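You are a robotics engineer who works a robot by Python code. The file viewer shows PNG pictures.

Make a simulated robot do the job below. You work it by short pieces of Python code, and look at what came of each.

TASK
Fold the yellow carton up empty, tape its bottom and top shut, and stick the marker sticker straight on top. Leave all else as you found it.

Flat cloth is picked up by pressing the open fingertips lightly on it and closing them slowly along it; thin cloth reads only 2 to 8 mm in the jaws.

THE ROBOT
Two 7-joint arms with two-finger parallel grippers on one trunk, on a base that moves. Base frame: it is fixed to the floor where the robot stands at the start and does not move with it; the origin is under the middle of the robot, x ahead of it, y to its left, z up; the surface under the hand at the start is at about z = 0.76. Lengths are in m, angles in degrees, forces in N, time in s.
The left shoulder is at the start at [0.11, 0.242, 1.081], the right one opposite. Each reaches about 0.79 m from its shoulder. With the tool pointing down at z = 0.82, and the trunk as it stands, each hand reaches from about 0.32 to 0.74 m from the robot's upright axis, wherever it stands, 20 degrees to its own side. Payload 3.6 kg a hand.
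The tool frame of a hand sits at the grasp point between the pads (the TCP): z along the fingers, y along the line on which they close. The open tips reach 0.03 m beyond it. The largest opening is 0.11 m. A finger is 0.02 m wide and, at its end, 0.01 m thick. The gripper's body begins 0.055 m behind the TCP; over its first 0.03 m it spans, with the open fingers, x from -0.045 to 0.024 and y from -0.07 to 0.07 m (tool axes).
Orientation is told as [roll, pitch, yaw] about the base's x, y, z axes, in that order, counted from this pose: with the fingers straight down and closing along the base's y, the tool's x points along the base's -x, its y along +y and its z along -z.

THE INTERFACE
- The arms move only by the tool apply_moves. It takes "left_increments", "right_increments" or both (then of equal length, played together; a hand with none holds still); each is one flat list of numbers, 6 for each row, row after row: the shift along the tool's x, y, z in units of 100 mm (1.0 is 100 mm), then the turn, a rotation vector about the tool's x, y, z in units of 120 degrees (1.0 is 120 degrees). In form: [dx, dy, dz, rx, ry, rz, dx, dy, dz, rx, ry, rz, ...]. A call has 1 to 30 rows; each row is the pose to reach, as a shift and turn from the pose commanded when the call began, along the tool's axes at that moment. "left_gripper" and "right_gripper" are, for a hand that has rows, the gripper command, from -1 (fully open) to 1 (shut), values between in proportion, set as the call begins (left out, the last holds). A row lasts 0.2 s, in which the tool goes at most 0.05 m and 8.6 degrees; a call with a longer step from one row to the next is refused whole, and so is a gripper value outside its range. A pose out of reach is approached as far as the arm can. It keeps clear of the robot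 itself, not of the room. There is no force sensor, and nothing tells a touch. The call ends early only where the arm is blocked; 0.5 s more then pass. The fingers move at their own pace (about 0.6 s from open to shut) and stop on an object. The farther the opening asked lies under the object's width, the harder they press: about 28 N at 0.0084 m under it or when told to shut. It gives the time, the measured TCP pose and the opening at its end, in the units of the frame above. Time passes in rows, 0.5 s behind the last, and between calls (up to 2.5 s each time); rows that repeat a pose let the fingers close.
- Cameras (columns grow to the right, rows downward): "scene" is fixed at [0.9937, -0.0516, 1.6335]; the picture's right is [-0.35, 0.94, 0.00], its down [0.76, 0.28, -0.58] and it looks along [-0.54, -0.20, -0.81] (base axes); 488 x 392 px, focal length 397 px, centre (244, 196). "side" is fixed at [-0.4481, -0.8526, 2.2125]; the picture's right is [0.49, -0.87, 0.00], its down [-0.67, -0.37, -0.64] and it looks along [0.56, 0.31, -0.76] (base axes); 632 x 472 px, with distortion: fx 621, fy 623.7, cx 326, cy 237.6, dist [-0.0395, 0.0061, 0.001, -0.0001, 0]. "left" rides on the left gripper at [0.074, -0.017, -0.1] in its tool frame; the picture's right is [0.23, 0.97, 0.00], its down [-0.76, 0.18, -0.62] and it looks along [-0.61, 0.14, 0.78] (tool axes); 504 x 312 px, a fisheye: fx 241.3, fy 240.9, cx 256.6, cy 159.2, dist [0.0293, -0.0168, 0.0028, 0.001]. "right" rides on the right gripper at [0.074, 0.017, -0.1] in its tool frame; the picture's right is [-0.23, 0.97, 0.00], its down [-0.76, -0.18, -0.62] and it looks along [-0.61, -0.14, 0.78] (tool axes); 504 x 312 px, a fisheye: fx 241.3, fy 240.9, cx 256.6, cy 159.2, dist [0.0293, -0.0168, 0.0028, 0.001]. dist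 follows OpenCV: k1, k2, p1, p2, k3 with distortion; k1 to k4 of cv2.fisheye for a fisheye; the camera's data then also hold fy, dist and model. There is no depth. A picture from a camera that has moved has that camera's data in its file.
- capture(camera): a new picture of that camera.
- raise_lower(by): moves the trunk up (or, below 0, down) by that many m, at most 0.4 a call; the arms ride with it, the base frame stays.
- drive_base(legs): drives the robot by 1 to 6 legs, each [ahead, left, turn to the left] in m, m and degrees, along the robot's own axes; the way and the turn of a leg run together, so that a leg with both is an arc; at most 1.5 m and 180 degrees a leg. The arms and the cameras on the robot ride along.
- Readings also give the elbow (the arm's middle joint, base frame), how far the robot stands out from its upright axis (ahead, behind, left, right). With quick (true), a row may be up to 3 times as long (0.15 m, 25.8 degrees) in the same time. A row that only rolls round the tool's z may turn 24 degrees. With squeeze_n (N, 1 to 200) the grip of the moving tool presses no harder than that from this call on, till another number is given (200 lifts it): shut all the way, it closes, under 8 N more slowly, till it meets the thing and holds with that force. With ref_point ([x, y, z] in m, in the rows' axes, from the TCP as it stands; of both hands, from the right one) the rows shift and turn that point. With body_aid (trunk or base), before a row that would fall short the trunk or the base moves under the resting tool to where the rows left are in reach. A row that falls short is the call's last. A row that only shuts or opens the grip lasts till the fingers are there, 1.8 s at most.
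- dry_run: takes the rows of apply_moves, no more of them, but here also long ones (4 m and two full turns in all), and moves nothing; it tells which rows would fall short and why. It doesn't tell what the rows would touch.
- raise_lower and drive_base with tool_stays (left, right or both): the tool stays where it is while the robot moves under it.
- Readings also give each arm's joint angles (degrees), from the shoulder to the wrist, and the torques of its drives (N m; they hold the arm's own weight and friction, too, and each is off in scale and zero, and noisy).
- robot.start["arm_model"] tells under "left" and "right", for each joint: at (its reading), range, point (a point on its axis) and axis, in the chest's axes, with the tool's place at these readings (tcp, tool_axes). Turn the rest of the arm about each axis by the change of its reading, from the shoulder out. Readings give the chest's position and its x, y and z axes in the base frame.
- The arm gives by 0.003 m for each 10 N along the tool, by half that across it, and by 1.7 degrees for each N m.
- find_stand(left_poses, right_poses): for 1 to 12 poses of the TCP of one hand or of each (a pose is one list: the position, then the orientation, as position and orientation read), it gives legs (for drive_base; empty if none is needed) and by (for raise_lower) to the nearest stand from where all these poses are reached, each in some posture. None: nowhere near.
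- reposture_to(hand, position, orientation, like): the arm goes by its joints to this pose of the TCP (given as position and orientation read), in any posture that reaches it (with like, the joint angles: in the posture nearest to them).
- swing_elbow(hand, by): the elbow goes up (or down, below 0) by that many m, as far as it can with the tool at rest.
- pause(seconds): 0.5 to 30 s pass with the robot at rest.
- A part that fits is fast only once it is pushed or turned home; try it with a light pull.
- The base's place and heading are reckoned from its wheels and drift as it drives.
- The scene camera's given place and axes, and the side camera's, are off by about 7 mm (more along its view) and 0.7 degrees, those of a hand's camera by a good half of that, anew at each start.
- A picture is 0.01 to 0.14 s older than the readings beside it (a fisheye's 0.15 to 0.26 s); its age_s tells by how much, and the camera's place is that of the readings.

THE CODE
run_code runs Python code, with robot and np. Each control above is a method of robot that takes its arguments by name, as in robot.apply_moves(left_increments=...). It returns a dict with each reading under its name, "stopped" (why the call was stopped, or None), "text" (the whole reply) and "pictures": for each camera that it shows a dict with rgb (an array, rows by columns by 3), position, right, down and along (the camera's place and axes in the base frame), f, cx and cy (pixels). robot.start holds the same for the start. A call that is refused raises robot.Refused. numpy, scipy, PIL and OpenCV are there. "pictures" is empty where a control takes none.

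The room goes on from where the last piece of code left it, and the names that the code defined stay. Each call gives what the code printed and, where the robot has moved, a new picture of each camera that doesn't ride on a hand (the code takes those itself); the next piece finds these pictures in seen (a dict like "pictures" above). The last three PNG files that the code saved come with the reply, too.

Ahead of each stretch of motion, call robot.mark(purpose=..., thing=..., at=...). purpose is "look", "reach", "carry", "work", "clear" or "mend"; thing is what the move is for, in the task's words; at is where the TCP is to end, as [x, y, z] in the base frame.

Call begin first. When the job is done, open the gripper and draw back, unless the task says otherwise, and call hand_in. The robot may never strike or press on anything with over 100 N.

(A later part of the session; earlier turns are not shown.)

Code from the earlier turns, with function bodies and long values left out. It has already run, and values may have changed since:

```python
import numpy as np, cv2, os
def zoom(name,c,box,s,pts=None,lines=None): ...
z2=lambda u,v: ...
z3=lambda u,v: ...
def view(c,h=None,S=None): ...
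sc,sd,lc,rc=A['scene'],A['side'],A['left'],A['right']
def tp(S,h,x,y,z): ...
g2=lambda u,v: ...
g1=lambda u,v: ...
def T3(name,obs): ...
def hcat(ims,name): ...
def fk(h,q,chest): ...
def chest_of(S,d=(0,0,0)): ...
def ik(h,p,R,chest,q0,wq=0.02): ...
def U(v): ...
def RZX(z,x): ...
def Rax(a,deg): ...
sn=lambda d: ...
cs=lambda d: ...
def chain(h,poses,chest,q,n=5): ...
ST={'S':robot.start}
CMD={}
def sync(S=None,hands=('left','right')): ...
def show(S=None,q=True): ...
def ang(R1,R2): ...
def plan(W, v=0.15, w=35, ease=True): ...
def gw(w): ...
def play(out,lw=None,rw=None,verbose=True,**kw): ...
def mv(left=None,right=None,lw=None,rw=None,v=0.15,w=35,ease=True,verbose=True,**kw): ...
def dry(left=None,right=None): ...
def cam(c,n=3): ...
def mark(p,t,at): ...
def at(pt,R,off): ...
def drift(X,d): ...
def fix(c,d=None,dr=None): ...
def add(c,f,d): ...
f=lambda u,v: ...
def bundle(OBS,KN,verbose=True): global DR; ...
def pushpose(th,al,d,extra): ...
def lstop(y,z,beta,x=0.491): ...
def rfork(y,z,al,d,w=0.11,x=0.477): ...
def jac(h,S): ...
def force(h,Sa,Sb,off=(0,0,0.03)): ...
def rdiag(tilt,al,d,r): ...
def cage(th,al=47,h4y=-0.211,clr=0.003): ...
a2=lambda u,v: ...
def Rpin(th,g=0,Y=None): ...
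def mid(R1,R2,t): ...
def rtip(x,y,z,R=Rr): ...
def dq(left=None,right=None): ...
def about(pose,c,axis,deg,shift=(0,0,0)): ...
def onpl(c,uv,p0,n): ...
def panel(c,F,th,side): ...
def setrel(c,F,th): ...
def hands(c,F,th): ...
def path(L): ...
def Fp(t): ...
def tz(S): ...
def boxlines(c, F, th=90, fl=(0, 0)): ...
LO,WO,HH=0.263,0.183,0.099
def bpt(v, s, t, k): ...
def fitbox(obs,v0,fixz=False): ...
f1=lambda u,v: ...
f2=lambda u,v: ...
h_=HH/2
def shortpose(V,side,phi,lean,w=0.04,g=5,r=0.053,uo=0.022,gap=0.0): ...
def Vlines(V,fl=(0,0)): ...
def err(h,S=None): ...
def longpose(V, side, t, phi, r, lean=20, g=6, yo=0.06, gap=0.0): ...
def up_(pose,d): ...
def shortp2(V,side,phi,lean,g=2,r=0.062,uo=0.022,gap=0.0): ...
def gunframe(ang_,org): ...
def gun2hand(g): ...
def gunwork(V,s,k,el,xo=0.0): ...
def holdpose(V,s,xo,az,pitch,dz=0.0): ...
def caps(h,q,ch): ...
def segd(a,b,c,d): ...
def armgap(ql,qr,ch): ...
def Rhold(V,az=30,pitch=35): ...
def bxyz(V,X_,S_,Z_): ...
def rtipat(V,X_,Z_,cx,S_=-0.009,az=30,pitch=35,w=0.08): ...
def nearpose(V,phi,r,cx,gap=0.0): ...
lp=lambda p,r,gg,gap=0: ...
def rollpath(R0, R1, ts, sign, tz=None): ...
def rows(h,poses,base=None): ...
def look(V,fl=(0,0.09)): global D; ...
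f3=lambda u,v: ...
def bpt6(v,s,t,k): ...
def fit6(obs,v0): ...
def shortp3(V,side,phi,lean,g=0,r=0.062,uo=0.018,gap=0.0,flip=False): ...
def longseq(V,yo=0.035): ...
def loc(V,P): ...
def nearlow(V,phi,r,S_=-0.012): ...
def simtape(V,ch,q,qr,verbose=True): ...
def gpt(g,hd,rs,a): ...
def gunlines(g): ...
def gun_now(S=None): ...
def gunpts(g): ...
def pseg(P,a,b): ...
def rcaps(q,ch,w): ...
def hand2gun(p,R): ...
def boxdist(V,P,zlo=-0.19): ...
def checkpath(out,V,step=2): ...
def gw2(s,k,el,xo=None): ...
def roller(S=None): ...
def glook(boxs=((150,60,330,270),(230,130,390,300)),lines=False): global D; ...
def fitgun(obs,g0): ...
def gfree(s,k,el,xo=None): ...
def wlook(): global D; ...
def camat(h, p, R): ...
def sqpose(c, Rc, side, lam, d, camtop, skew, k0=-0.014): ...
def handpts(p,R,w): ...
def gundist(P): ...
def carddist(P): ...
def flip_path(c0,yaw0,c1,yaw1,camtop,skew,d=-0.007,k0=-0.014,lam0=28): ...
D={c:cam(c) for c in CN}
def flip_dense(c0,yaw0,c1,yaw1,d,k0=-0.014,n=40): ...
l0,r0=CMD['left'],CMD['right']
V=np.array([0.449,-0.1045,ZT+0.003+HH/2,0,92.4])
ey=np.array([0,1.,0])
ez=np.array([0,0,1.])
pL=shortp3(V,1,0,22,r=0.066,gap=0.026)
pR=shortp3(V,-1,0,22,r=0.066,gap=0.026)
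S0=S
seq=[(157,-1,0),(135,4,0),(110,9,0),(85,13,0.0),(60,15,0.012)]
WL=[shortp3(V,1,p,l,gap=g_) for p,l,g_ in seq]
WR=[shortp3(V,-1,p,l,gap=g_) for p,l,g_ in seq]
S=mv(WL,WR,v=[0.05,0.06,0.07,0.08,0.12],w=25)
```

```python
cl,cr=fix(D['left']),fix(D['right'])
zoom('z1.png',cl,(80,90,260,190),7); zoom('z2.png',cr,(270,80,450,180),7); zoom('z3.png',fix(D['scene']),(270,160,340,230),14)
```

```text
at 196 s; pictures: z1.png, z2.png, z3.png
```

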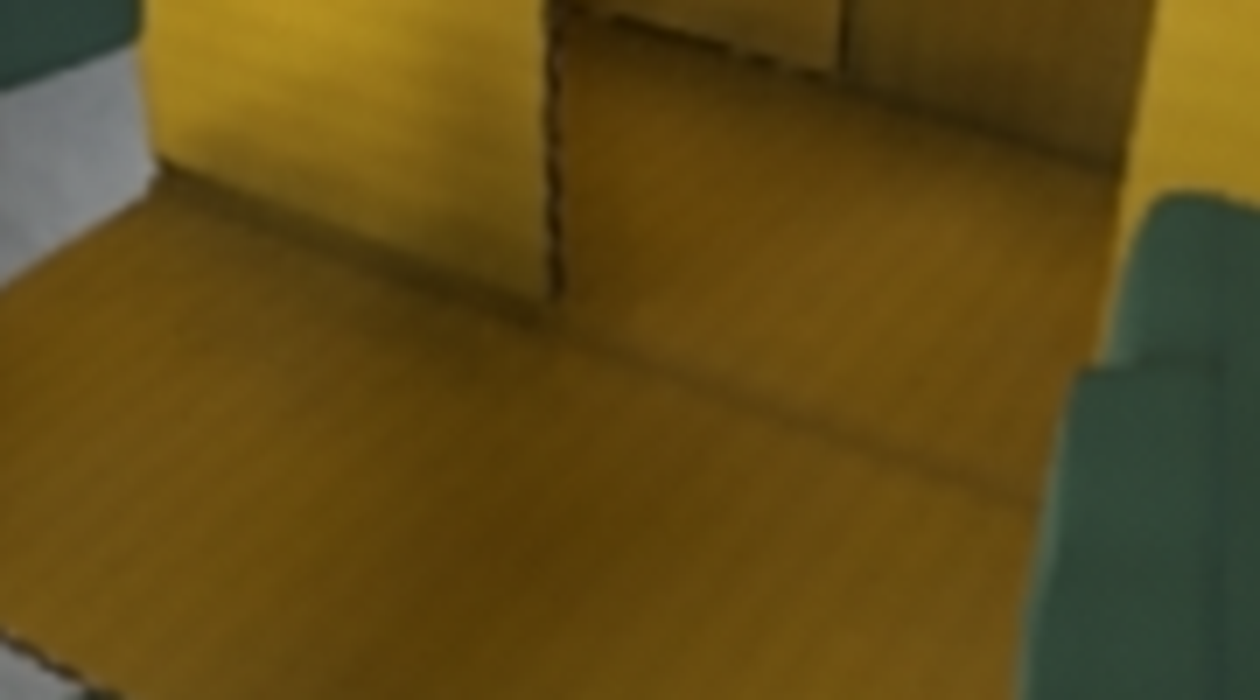

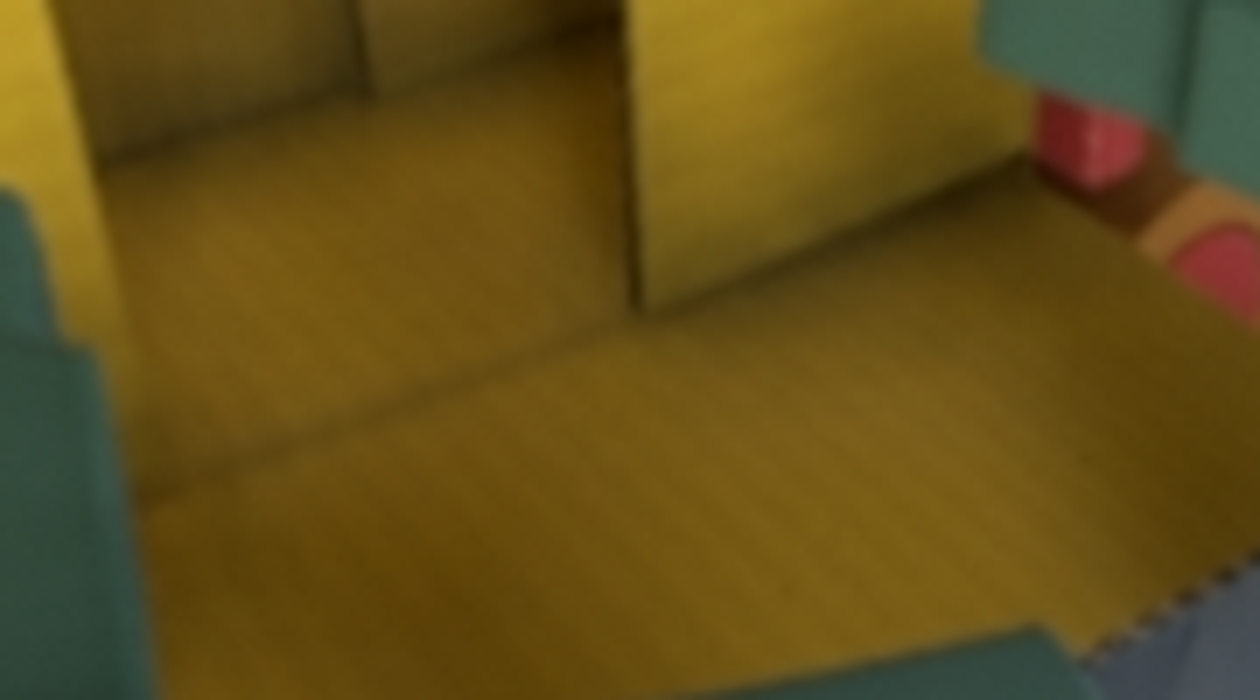

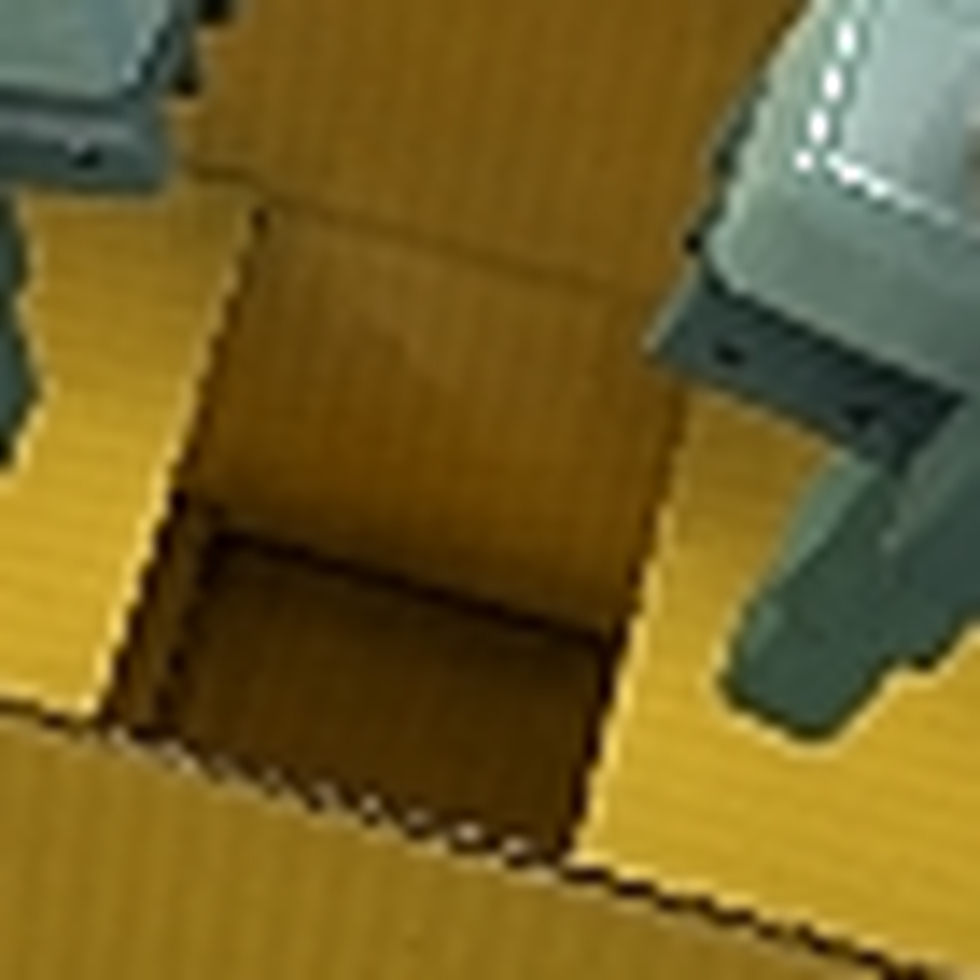

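```python
SR,SL=-0.002,0.043
def nearc(V,phi,ru=0.082,gap=0.0):
    r,cx=(ru,0.01) if phi<=31 else (ru-0.019,-0.01)
    S_=SR+(0.0057 if cx>0 else 0)
    return rtipat(V,-0.090+r*sn(phi)-(0.004+gap)*cs(phi),r*cs(phi)+(0.002+gap)*sn(phi),cx,S_)
L0=longpose(V,1,1,0,0.066,28,-2,SL,0.014); R0_=nearc(V,0,gap=0.014)
phs=[(0,0),(17,15),(35,31),(52,46),(68,60),(80,72),(89,82)]
L=[longpose(V,1,1,a,0.066,28,-2+5*a/90,SL) for a,b in phs]; R=[nearc(V,b) for a,b in phs]
Rn=[rtipat(V,-0.005,0.009,-0.01,SR),rtipat(V,0.0225,0.007,-0.01,SR),rtipat(V,0.0235,-0.004,-0.01,SR)]
l0,r0=CMD['left'],CMD['right']; zt=V[2]+HH/2+0.09
S=ST['S']; ch=chest_of(S)
for sg in (1,-1):
    RR=rollpath(r0[1],R0_[1],[0.12,0.45,0.8,1.0],sg)
    AR=list(zip([r0[0]+np.array([-0.01,-0.012,0.056]),np.array([0.39,-0.18,zt+0.075]),np.array([0.315,-0.125,zt+0.06]),R0_[0]],RR))
    AL=[(l0[0]+np.array([0.012,0.0,0.052]),mid(l0[1],L0[1],0.25)),(np.array([0.53,-0.04,zt+0.055]),mid(l0[1],L0[1],0.7)),(np.array([L0[0][0],L0[0][1],zt+0.047]),L0[1]),L0]
    out=plan({'left':AL,'right':AR},0.16,40)
    ql=np.array(S['left_joint angles']); qr=np.array(S['right_joint angles']); mg=1; mb=1
    for a,b in zip(out['left'],out['right']):
        ql,e1,_=ik('left',*a,ch,ql); qr,e2,_=ik('right',*b,ch,qr); mg=min(mg,armgap(ql,qr,ch)[0][0])
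        for P in (handpts(*a,0),handpts(*b,0.08)):
            Q=np.array([loc(V,p) for p in P]); d=np.hypot(np.abs(np.abs(Q[:,0])-0.09),np.maximum(Q[:,2]-0.09,0)); d[np.abs(Q[:,1])>0.135]=1; mb=min(mb,d.min())
    print(sg,len(out['left']),np.round(ql),np.round(qr),round(e1,1),round(e2,1),'gap',mg,'flaps',round(mb,3))
    print(dq(AL+L+[L[-1]]*3,AR+R+Rn))
    if sg==1: AL1,AR1=AL,AR
```

```text
1 20 [ 101.   -3.  -57.   11.  121. -110.   48.] [ 163.  -23. -145.  136.  164.   59.  170.] 0.2 12.5 gap 0.047 flaps 0.013
right hand would fall short: row 3, 4, 5, 6, 7, 8, 9, 10, 11, 12, 13, 14 (row 3: joint 3, 7 at its end (1 is at the shoulder); short by 0.065 m and 36.0 degrees; another posture of the arm reaches the last pose; with body_aid the robot looks for a place from which the rows are in reach)
-1 29 [ 101.   -3.  -57.   11.  120. -110.   48.] [  83.   13.  -86.  134.   60. -119.  -60.] 0.2 0.0 gap 0.045 flaps 0.015
every row is in reach
at 196 s; pictures: scene, side
```

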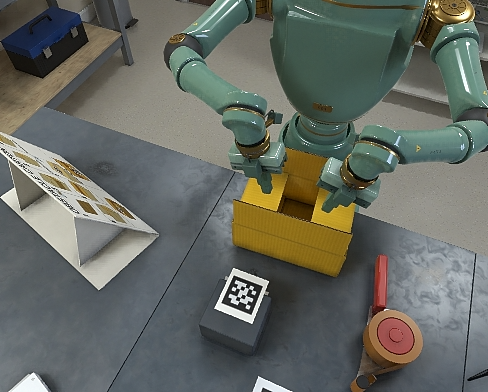

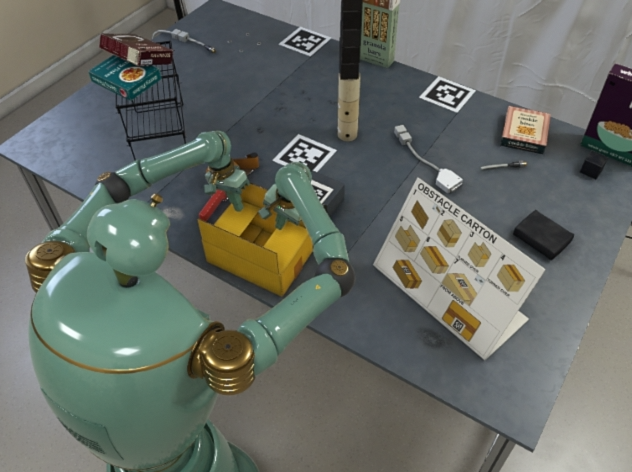

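```python
L0=longpose(V,1,1,0,0.066,28,6,SL,0.014)
L=[longpose(V,1,1,a,0.066,28,6-3*a/90,SL) for a,b in phs]
AL=[(l0[0]+np.array([0.012,0.0,0.052]),mid(l0[1],L0[1],0.25)),(np.array([0.525,-0.04,zt+0.055]),mid(l0[1],L0[1],0.7)),(np.array([L0[0][0]+0.002,L0[0][1],zt+0.047]),L0[1]),L0]
t=dq(AL+L+[L[-1]]*3,AR+R+Rn); print(t)
if 'every row' in t:
    mark('reach','long flaps of the carton',L0[0])
    S=mv(AL,AR,rw=0.08,v=0.16,w=41)
    S0=S
    look(V,(0.09,0))
```

```text
every row is in reach
t 202.1 stopped: None
  left [ 0.5612 -0.0521  0.9549] [-27.9, -5.0, 3.0] w 0.0 err mm [-0.6  3.  -3.1] deg [0.2 0.3 0.2]
     q [90.3, 11.1, -52.8, 48.1, 111.2, -105.2, 64.9] tau [18.48, -0.47, 4.49, 3.29, 0.42, 0.3, 0.04] elbow [0.2809, 0.1436, 1.0612]
  right [ 0.2924 -0.0775  0.9508] [0.0, 55.1, -150.2] w 0.08 err mm [ 0.1  0.5 -1.2] deg [ 0.  -0.1 -0.2]
     q [82.9, 12.3, -86.7, 133.8, 60.2, -119.8, -59.5] tau [11.31, -0.93, 6.23, 1.79, -0.78, -0.33, 0.05] elbow [0.2704, -0.4152, 1.0048]
at 202 s; pictures: scene, side, z1.png, z2.png, z3.png
```

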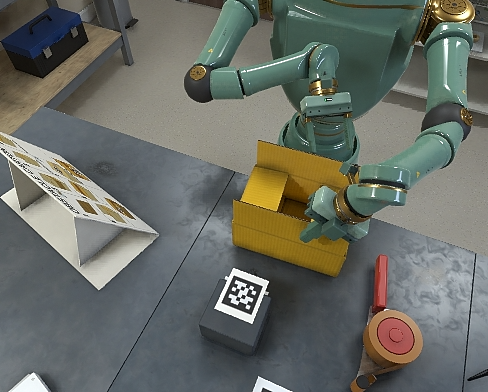

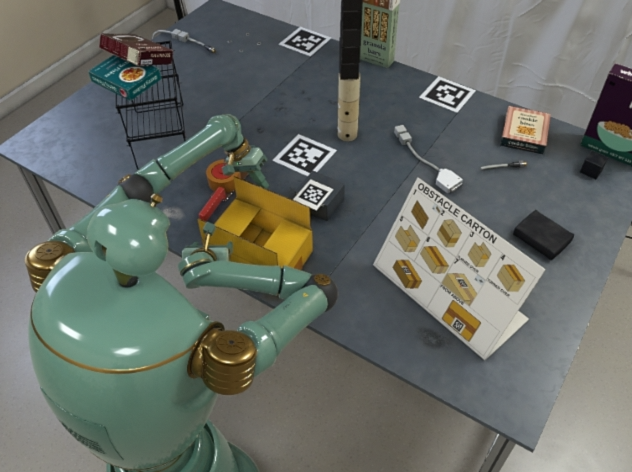

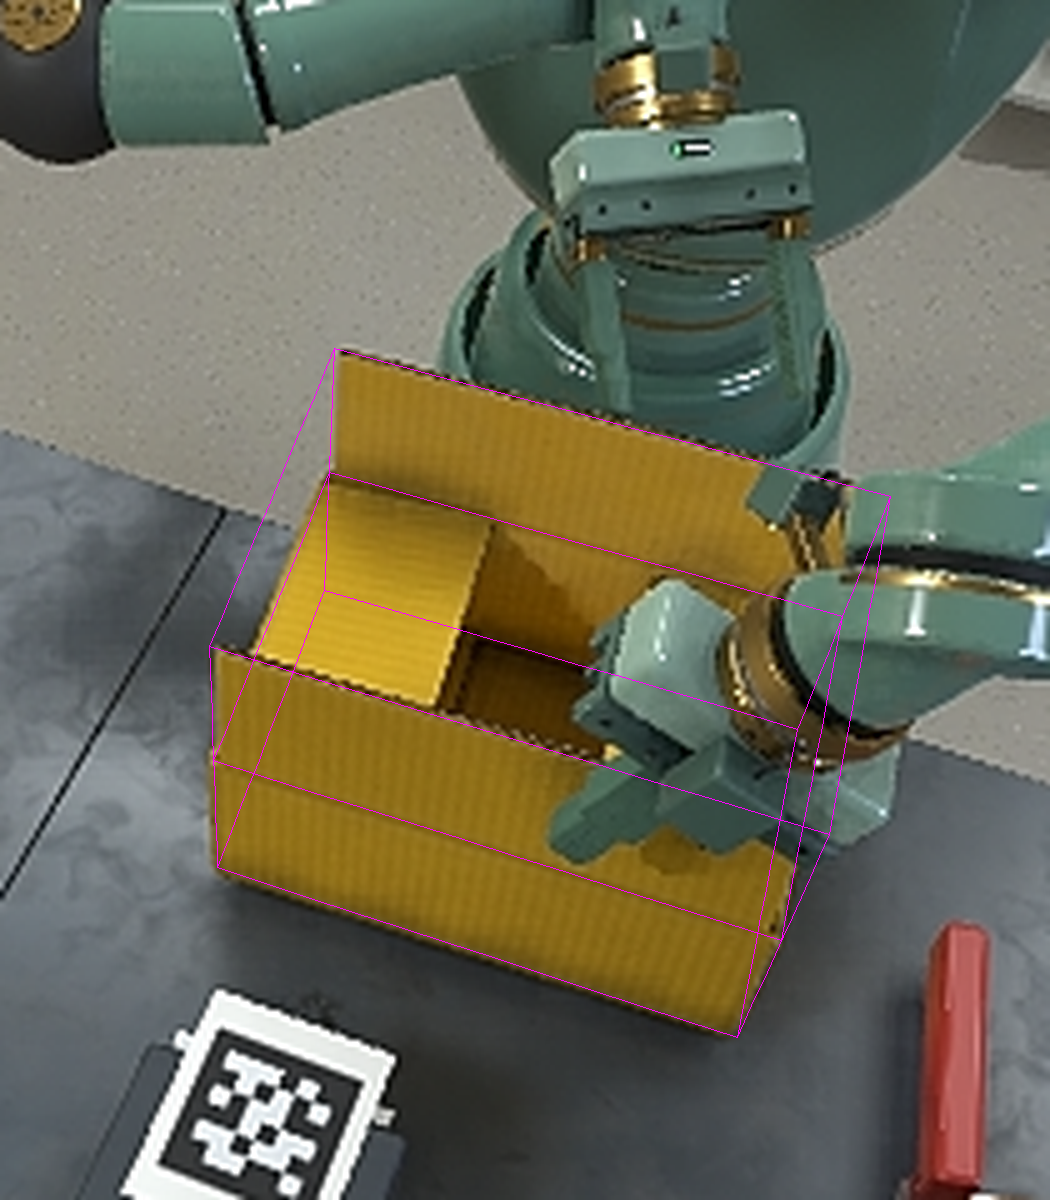

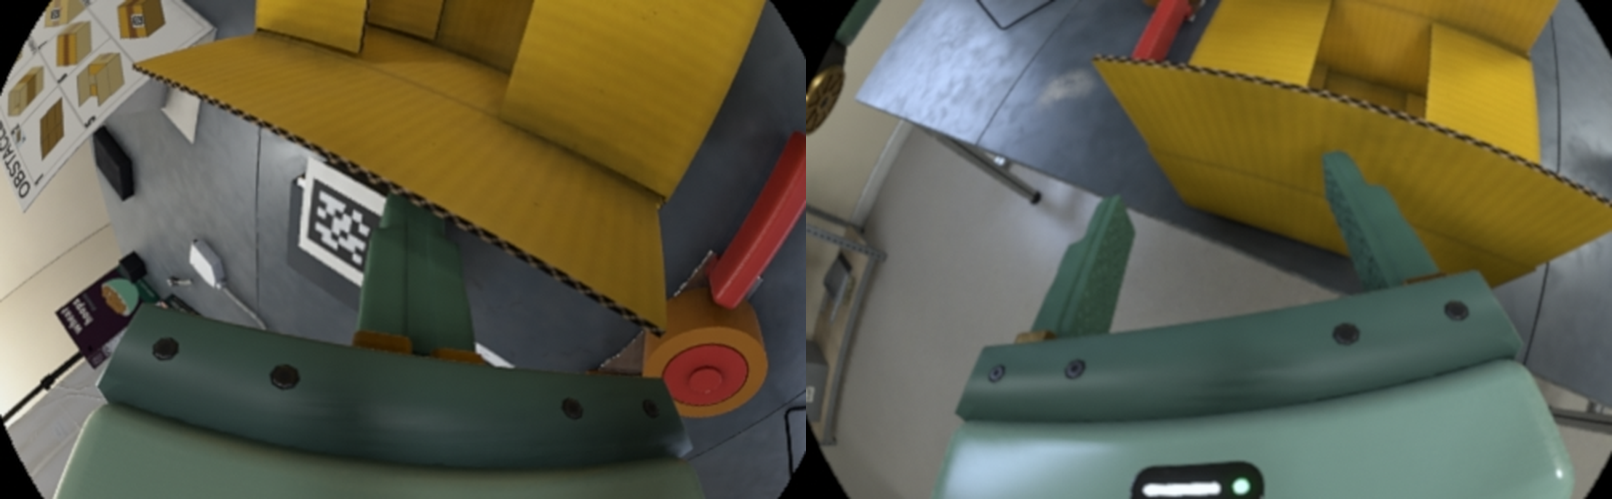

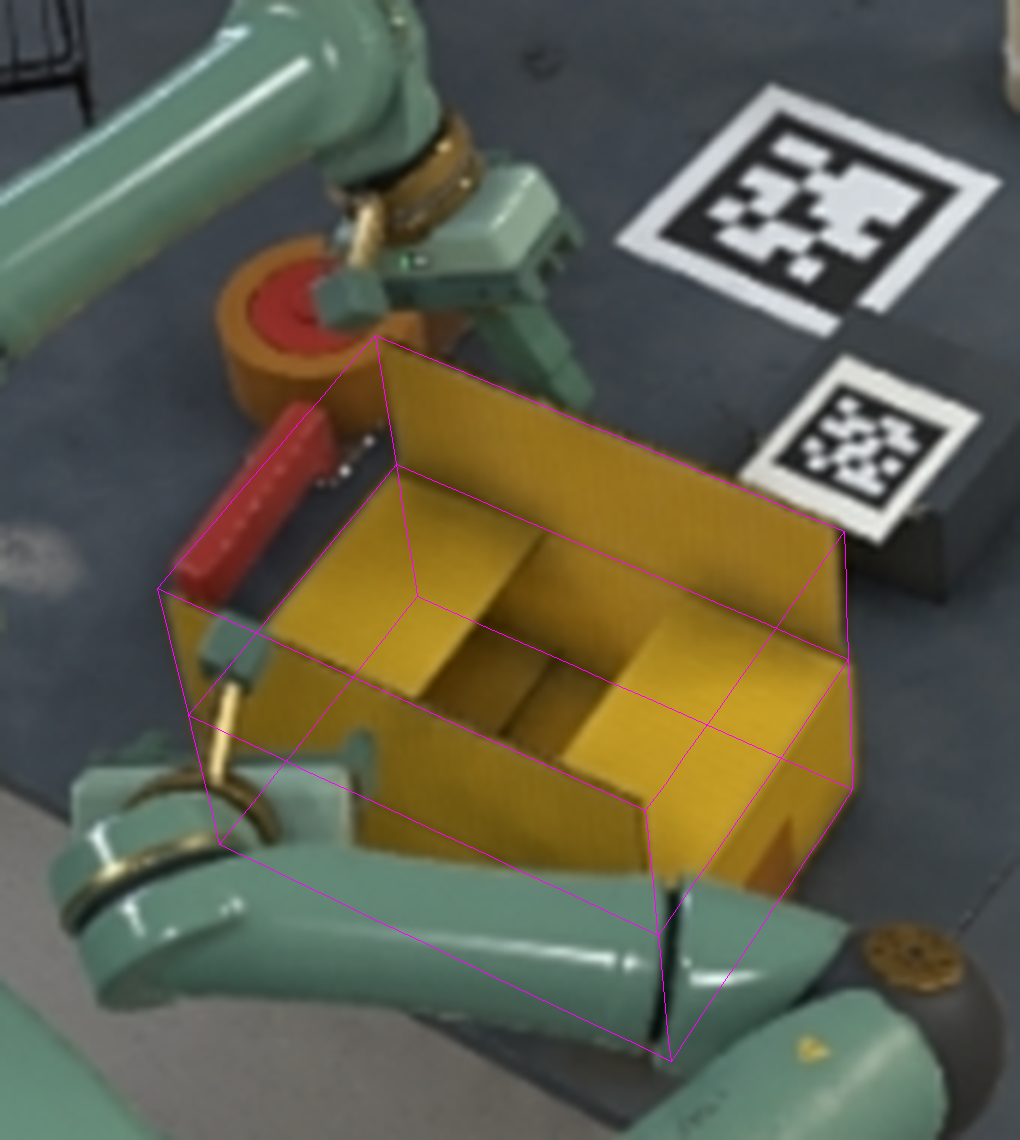

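```python
mark('work','long flaps of the carton',Rn[-1][0])
S=mv(L[:3],R[:3],v=0.05,w=25)
print(force('left',S0,S),force('right',S0,S))
look(V,(0.0,0))
```

```text
t 204.0 stopped: None
  left [ 0.5116 -0.052   0.9478] [-28.0, -4.8, 2.7] w 0.0 err mm [1.4 3.1 0.7] deg [ 0.1 -0.5  0.4]
     q [84.1, 20.2, -54.5, 71.0, 112.9, -105.3, 77.3] tau [14.75, -1.58, 4.06, 3.59, 1.37, -0.03, 0.07] elbow [0.2625, 0.1906, 1.0305]
  right [ 0.3471 -0.0776  0.9394] [-0.3, 54.8, -150.6] w 0.0795 err mm [-2.   0.4 -1.9] deg [ 0.1  0.3 -0.4]
     q [84.2, 16.2, -86.3, 124.9, 53.4, -103.1, -71.9] tau [13.46, 0.68, 7.5, -0.18, -1.37, -0.64, -0.1] elbow [0.2695, -0.4378, 1.0153]
[-6.2 -0.3 -1.5] [ 5.6  1.9 -0.3]
at 204 s; pictures: scene, side, z1.png, z2.png, z3.png
```

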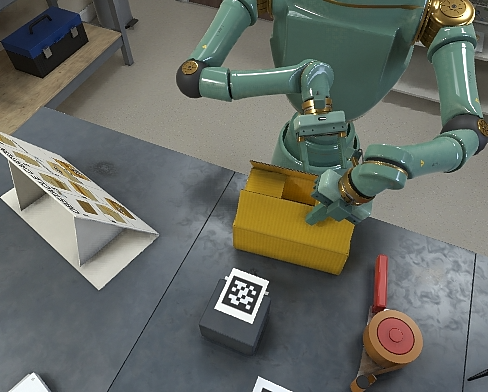

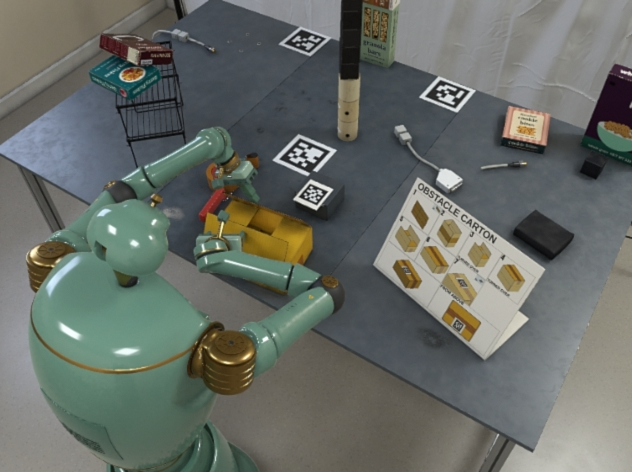

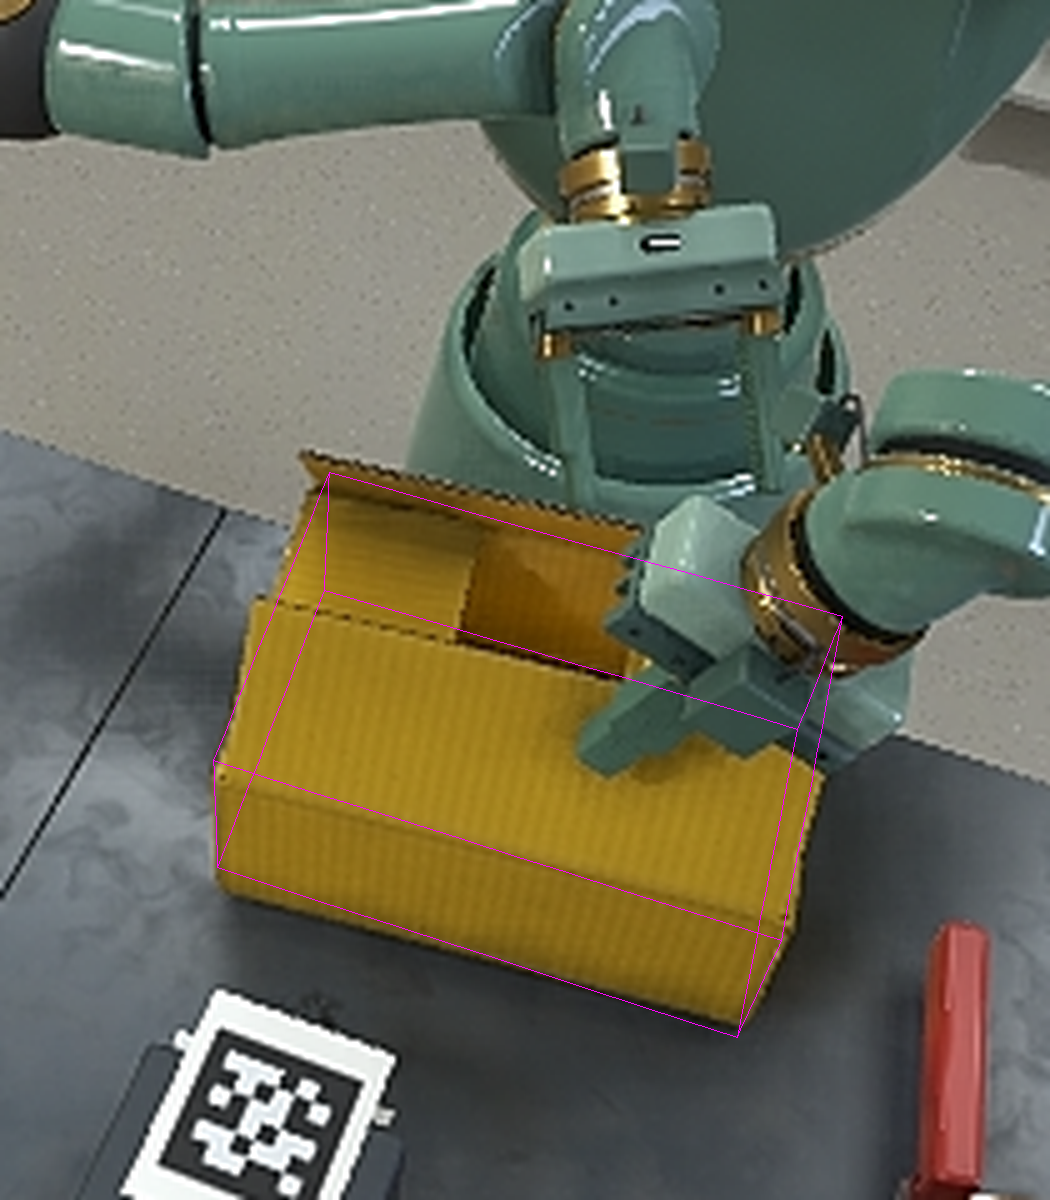

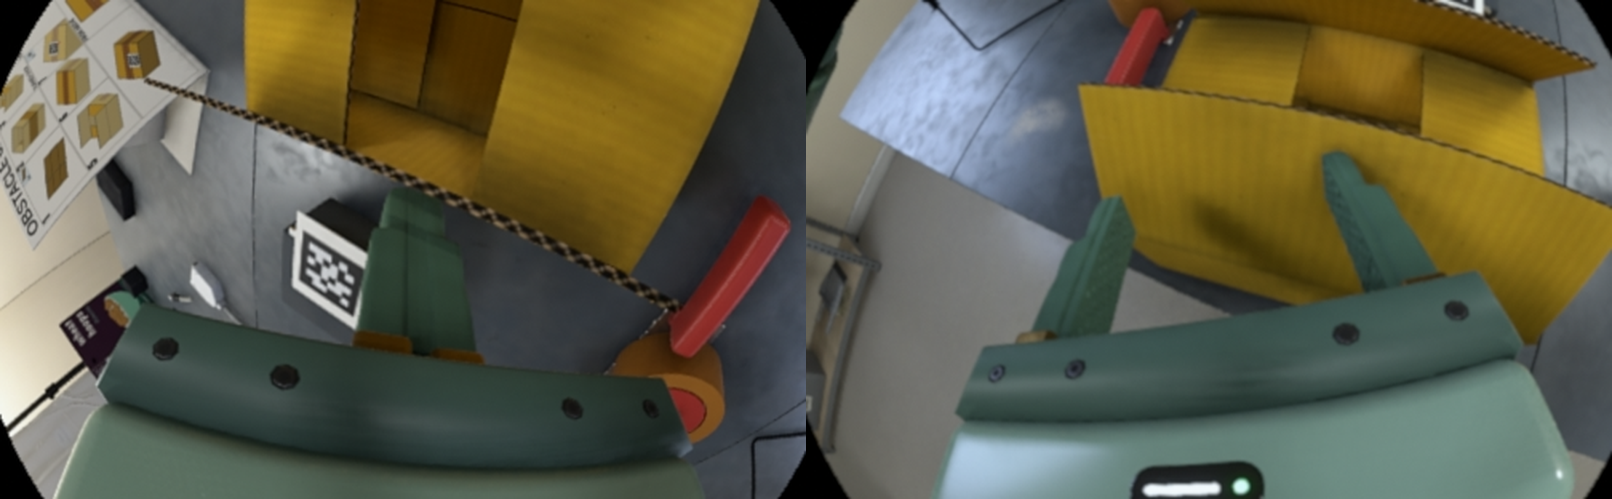

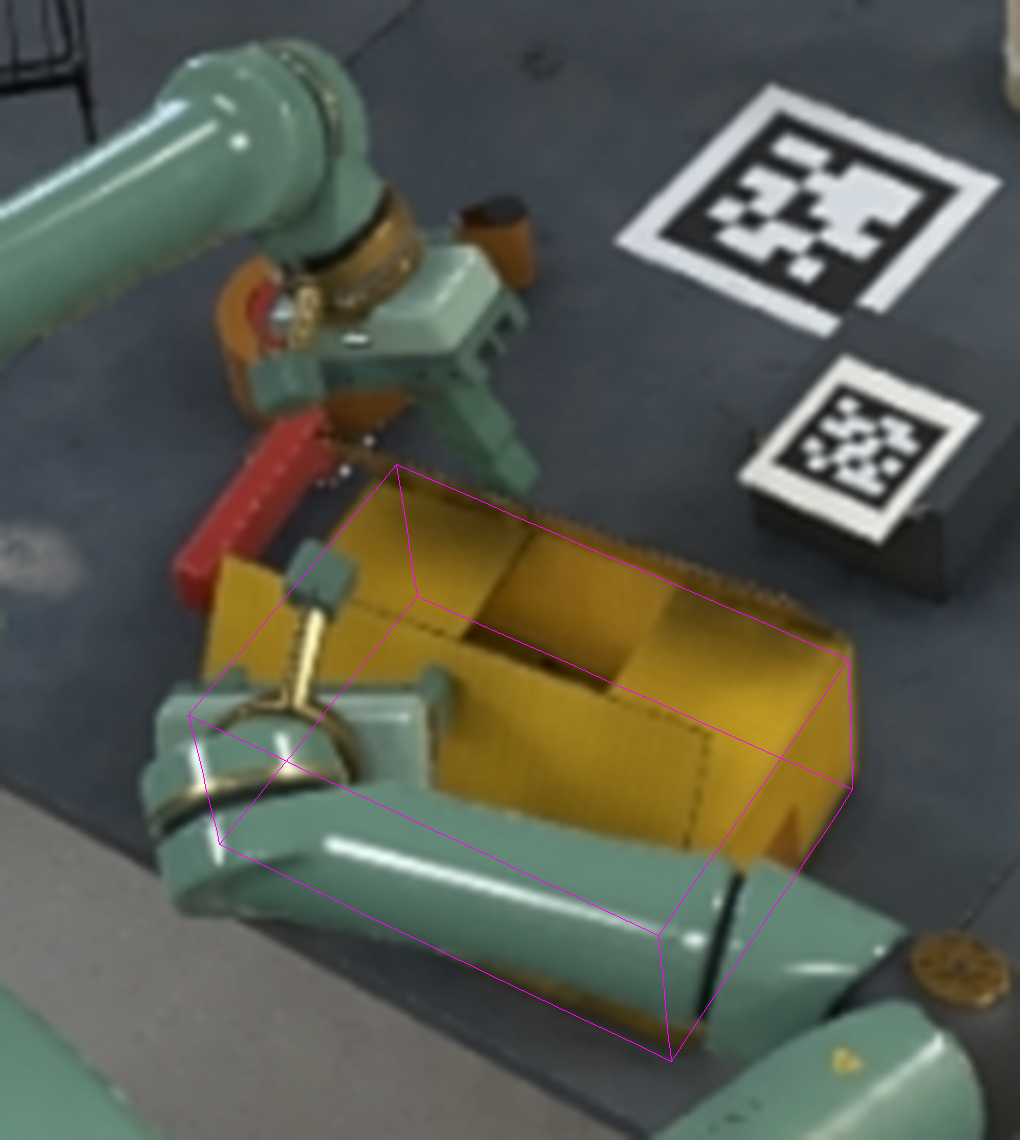

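```python
obs=[(sc,f3(216,783),(-1,1,h_)),(sc,f3(793,932),(1,1,h_)),(sc,f3(220,888),(-1,1,-h_-0.002)),(sc,f3(745,1028),(1,1,-h_-0.002)),(sc,f3(318,490),(-1,-1,h_)),(sd,f2(852,640),(-1,1,h_))]
V7=fitbox(obs,V,True)
Vm=(V+V7)/2; Vm[2]=V[2]; V=V7.copy(); V[2]=Vm[2]
S=ST['S']
ql_=loc(V,tp(S,'left',0.01,0.008,0.03)); qr_=loc(V,tp(S,'right',-0.01,0.045,0.03))
rl=np.hypot(0.09-ql_[0],ql_[2]); rr=np.hypot(0.09+qr_[0]+0.003,qr_[2]); print(np.round(ql_,4),rl,np.round(qr_,4),rr)
SLn=ql_[1]-0.002; SR=qr_[1]
L=[longpose(V,1,1,a,rl,28,6-3*a/90,SLn) for a,b in phs[3:]]; R=[nearc(V,b,rr+0.019) for a,b in phs[3:]]
L.append((L[-1][0]+np.array([0,0,-0.005]),L[-1][1])); R.append(R[-1])
for a,b in zip([CMD['left']]+L,[CMD['right']]+R): print(np.round(a[0],4),np.round(b[0],4))
t=dq(L,R); print(t)
if 'every row' in t and abs(rl-0.066)<0.01 and abs(rr-0.063)<0.01:
    S=mv(L,R,v=[0.045]*4+[0.02],w=20)
    print(force('left',S0,S),force('right',S0,S))
    look(V,(0,0))
```

```text
[ 0.4513 -0.1045  0.8115  3.7971 90.5998] [-0.3 -0.   0.1 -0.3 -0.3  0.4  0.5  0.4  0.1 -0.5 -0.   0.2 -0.  -0. ]
[0.056  0.0415 0.0558] 0.0653481055170596 [-0.0658  0.0015  0.0528] 0.05940503592066455
[ 0.5102 -0.0551  0.9471] [ 0.3491 -0.078   0.9413]
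[ 0.4956 -0.0546  0.9336] [ 0.3606 -0.0794  0.9291]
[ 0.4863 -0.0553  0.9181] [ 0.3701 -0.0788  0.9178]
[ 0.4824 -0.0555  0.905 ] [ 0.3759 -0.0784  0.9067]
[ 0.4813 -0.0556  0.8948] [ 0.3789 -0.0782  0.8966]
[ 0.4813 -0.0556  0.8898] [ 0.3789 -0.0782  0.8966]
every row is in reach
t 206.1 stopped: None
  left [ 0.481  -0.053   0.8934] [-28.1, -3.0, 5.6] w 0.0 err mm [-0.3  2.6  3.6] deg [-0.  -0.3  0.4]
     q [76.6, 24.0, -55.9, 80.0, 108.0, -99.6, 80.8] tau [9.65, 0.6, 2.41, 2.49, 0.42, -0.23, 0.04] elbow [0.2459, 0.2119, 0.995]
  right [ 0.3799 -0.0781  0.898 ] [1.0, 55.7, -145.6] w 0.0799 err mm [1.  0.1 1.4] deg [-0.1 -0.9 -0.2]
     q [81.7, 19.5, -90.0, 117.8, 41.5, -84.9, -83.3] tau [11.07, -0.56, 5.18, 0.96, 0.03, 0.18, 0.14] elbow [0.264, -0.453, 1.0018]
[-1.7 -1.4 -8.6] [ 1.1  3.  -4.9]
at 206 s; pictures: scene, side, z1.png, z2.png, z3.png
```

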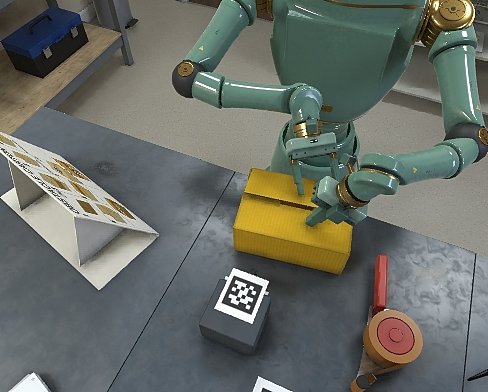

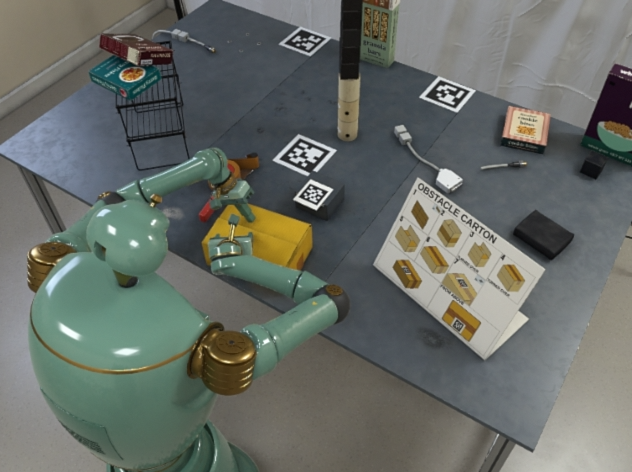

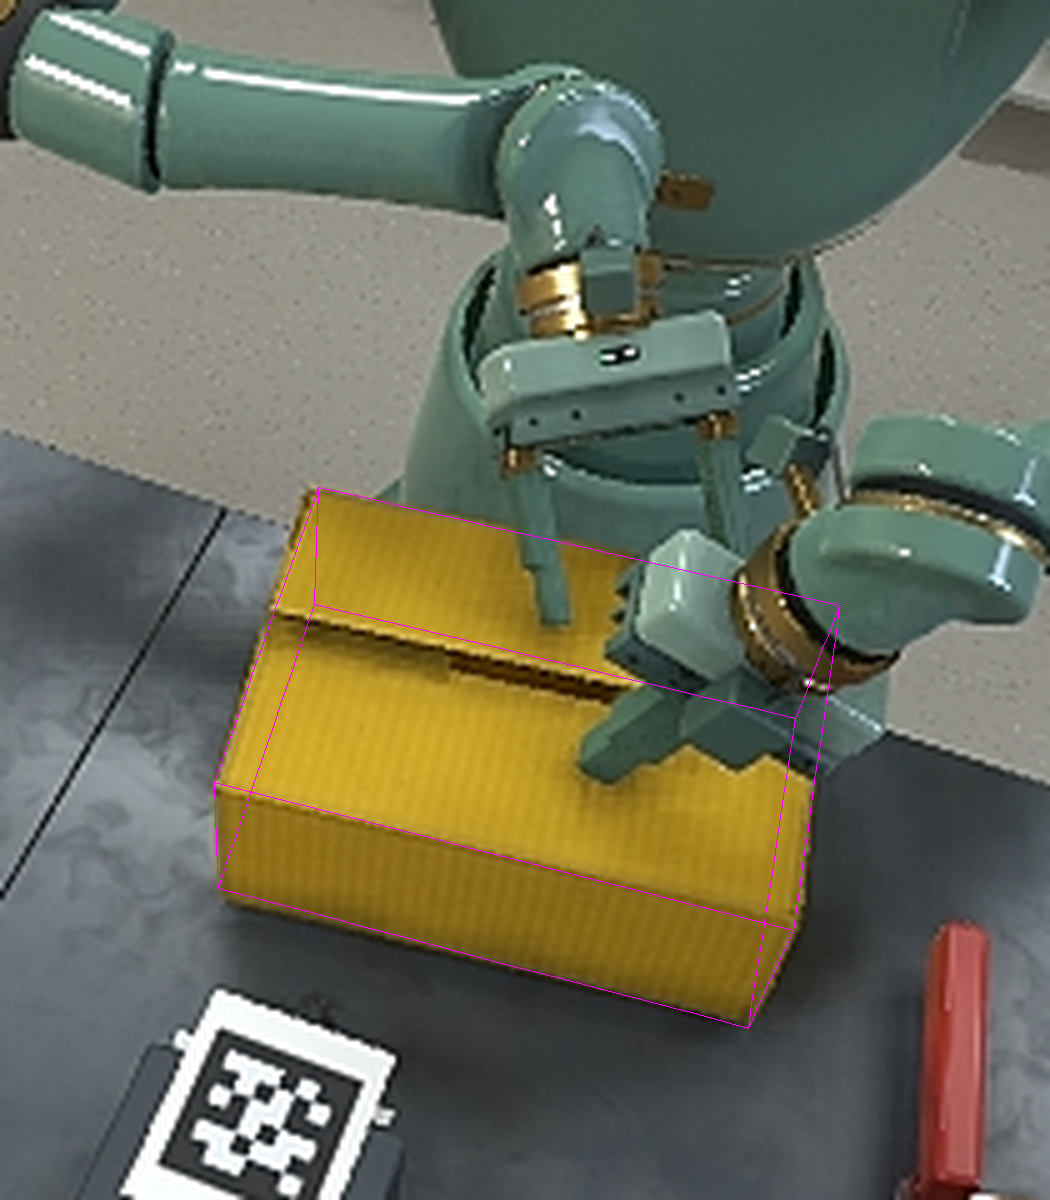

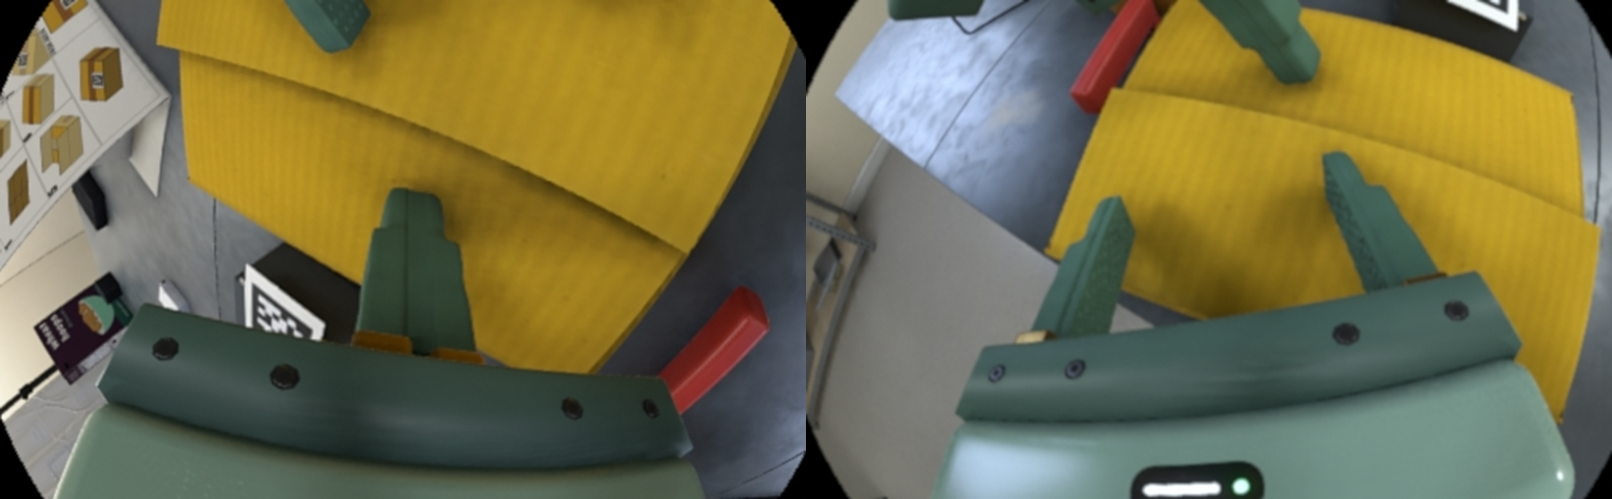

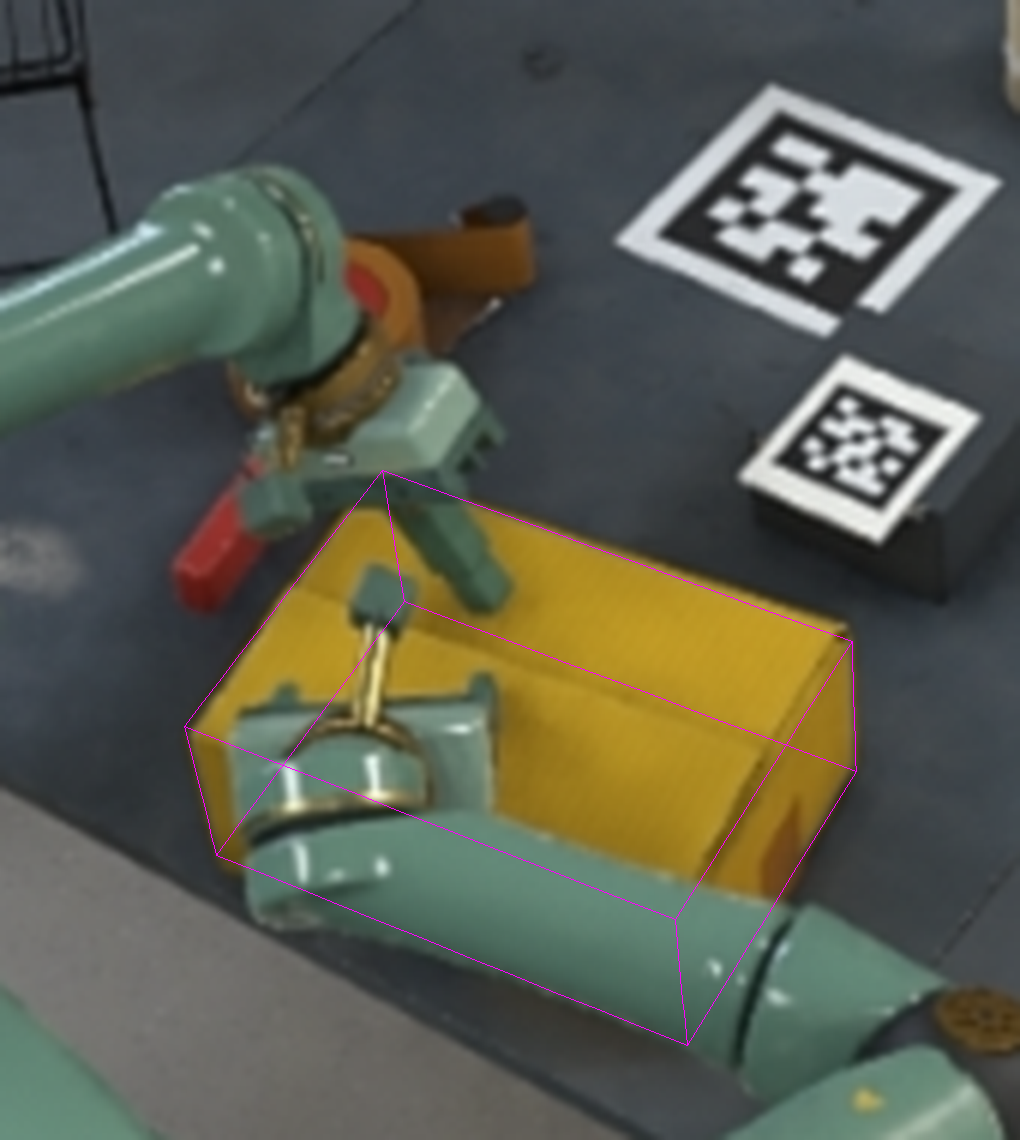

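```python
V[3]=5.3; V[0]=0.4525
Rn=[rtipat(V,-0.005,0.009,-0.01,SR),rtipat(V,0.0225,0.007,-0.01,SR),rtipat(V,0.0235,-0.004,-0.01,SR)]
t=dq([CMD['left']]*3,Rn); print(t)
if 'every row' in t:
    S=mv(None,Rn,v=[0.04,0.04,0.02])
    print(force('left',S0,S),force('right',S0,S))
    look(V,(0,0))
```

```text
every row is in reach
t 208.5 stopped: None
  left [ 0.4809 -0.053   0.8935] [-27.9, -3.0, 5.5] w 0.0 err mm [-0.4  2.6  3.7] deg [ 0.2 -0.3  0.3]
     q [76.6, 24.0, -55.9, 80.0, 107.9, -99.6, 80.8] tau [9.64, -0.23, 2.64, 2.48, 0.6, -0.29, 0.09] elbow [0.2442, 0.2109, 0.9943]
  right [ 0.4349 -0.0745  0.8881] [0.0, 56.2, -145.0] w 0.08 err mm [0.5 0.5 5.7] deg [ 0.7 -1.  -0.3]
     q [83.6, 19.2, -90.1, 106.1, 39.6, -69.3, -93.0] tau [7.39, 0.39, 0.71, -0.35, 1.44, -0.11, 0.01] elbow [0.2662, -0.4513, 1.0095]
[-2.7 -1.2 -8. ] [  0.8   2.1 -14.1]
at 209 s; pictures: scene, side, z1.png, z2.png, z3.png
```

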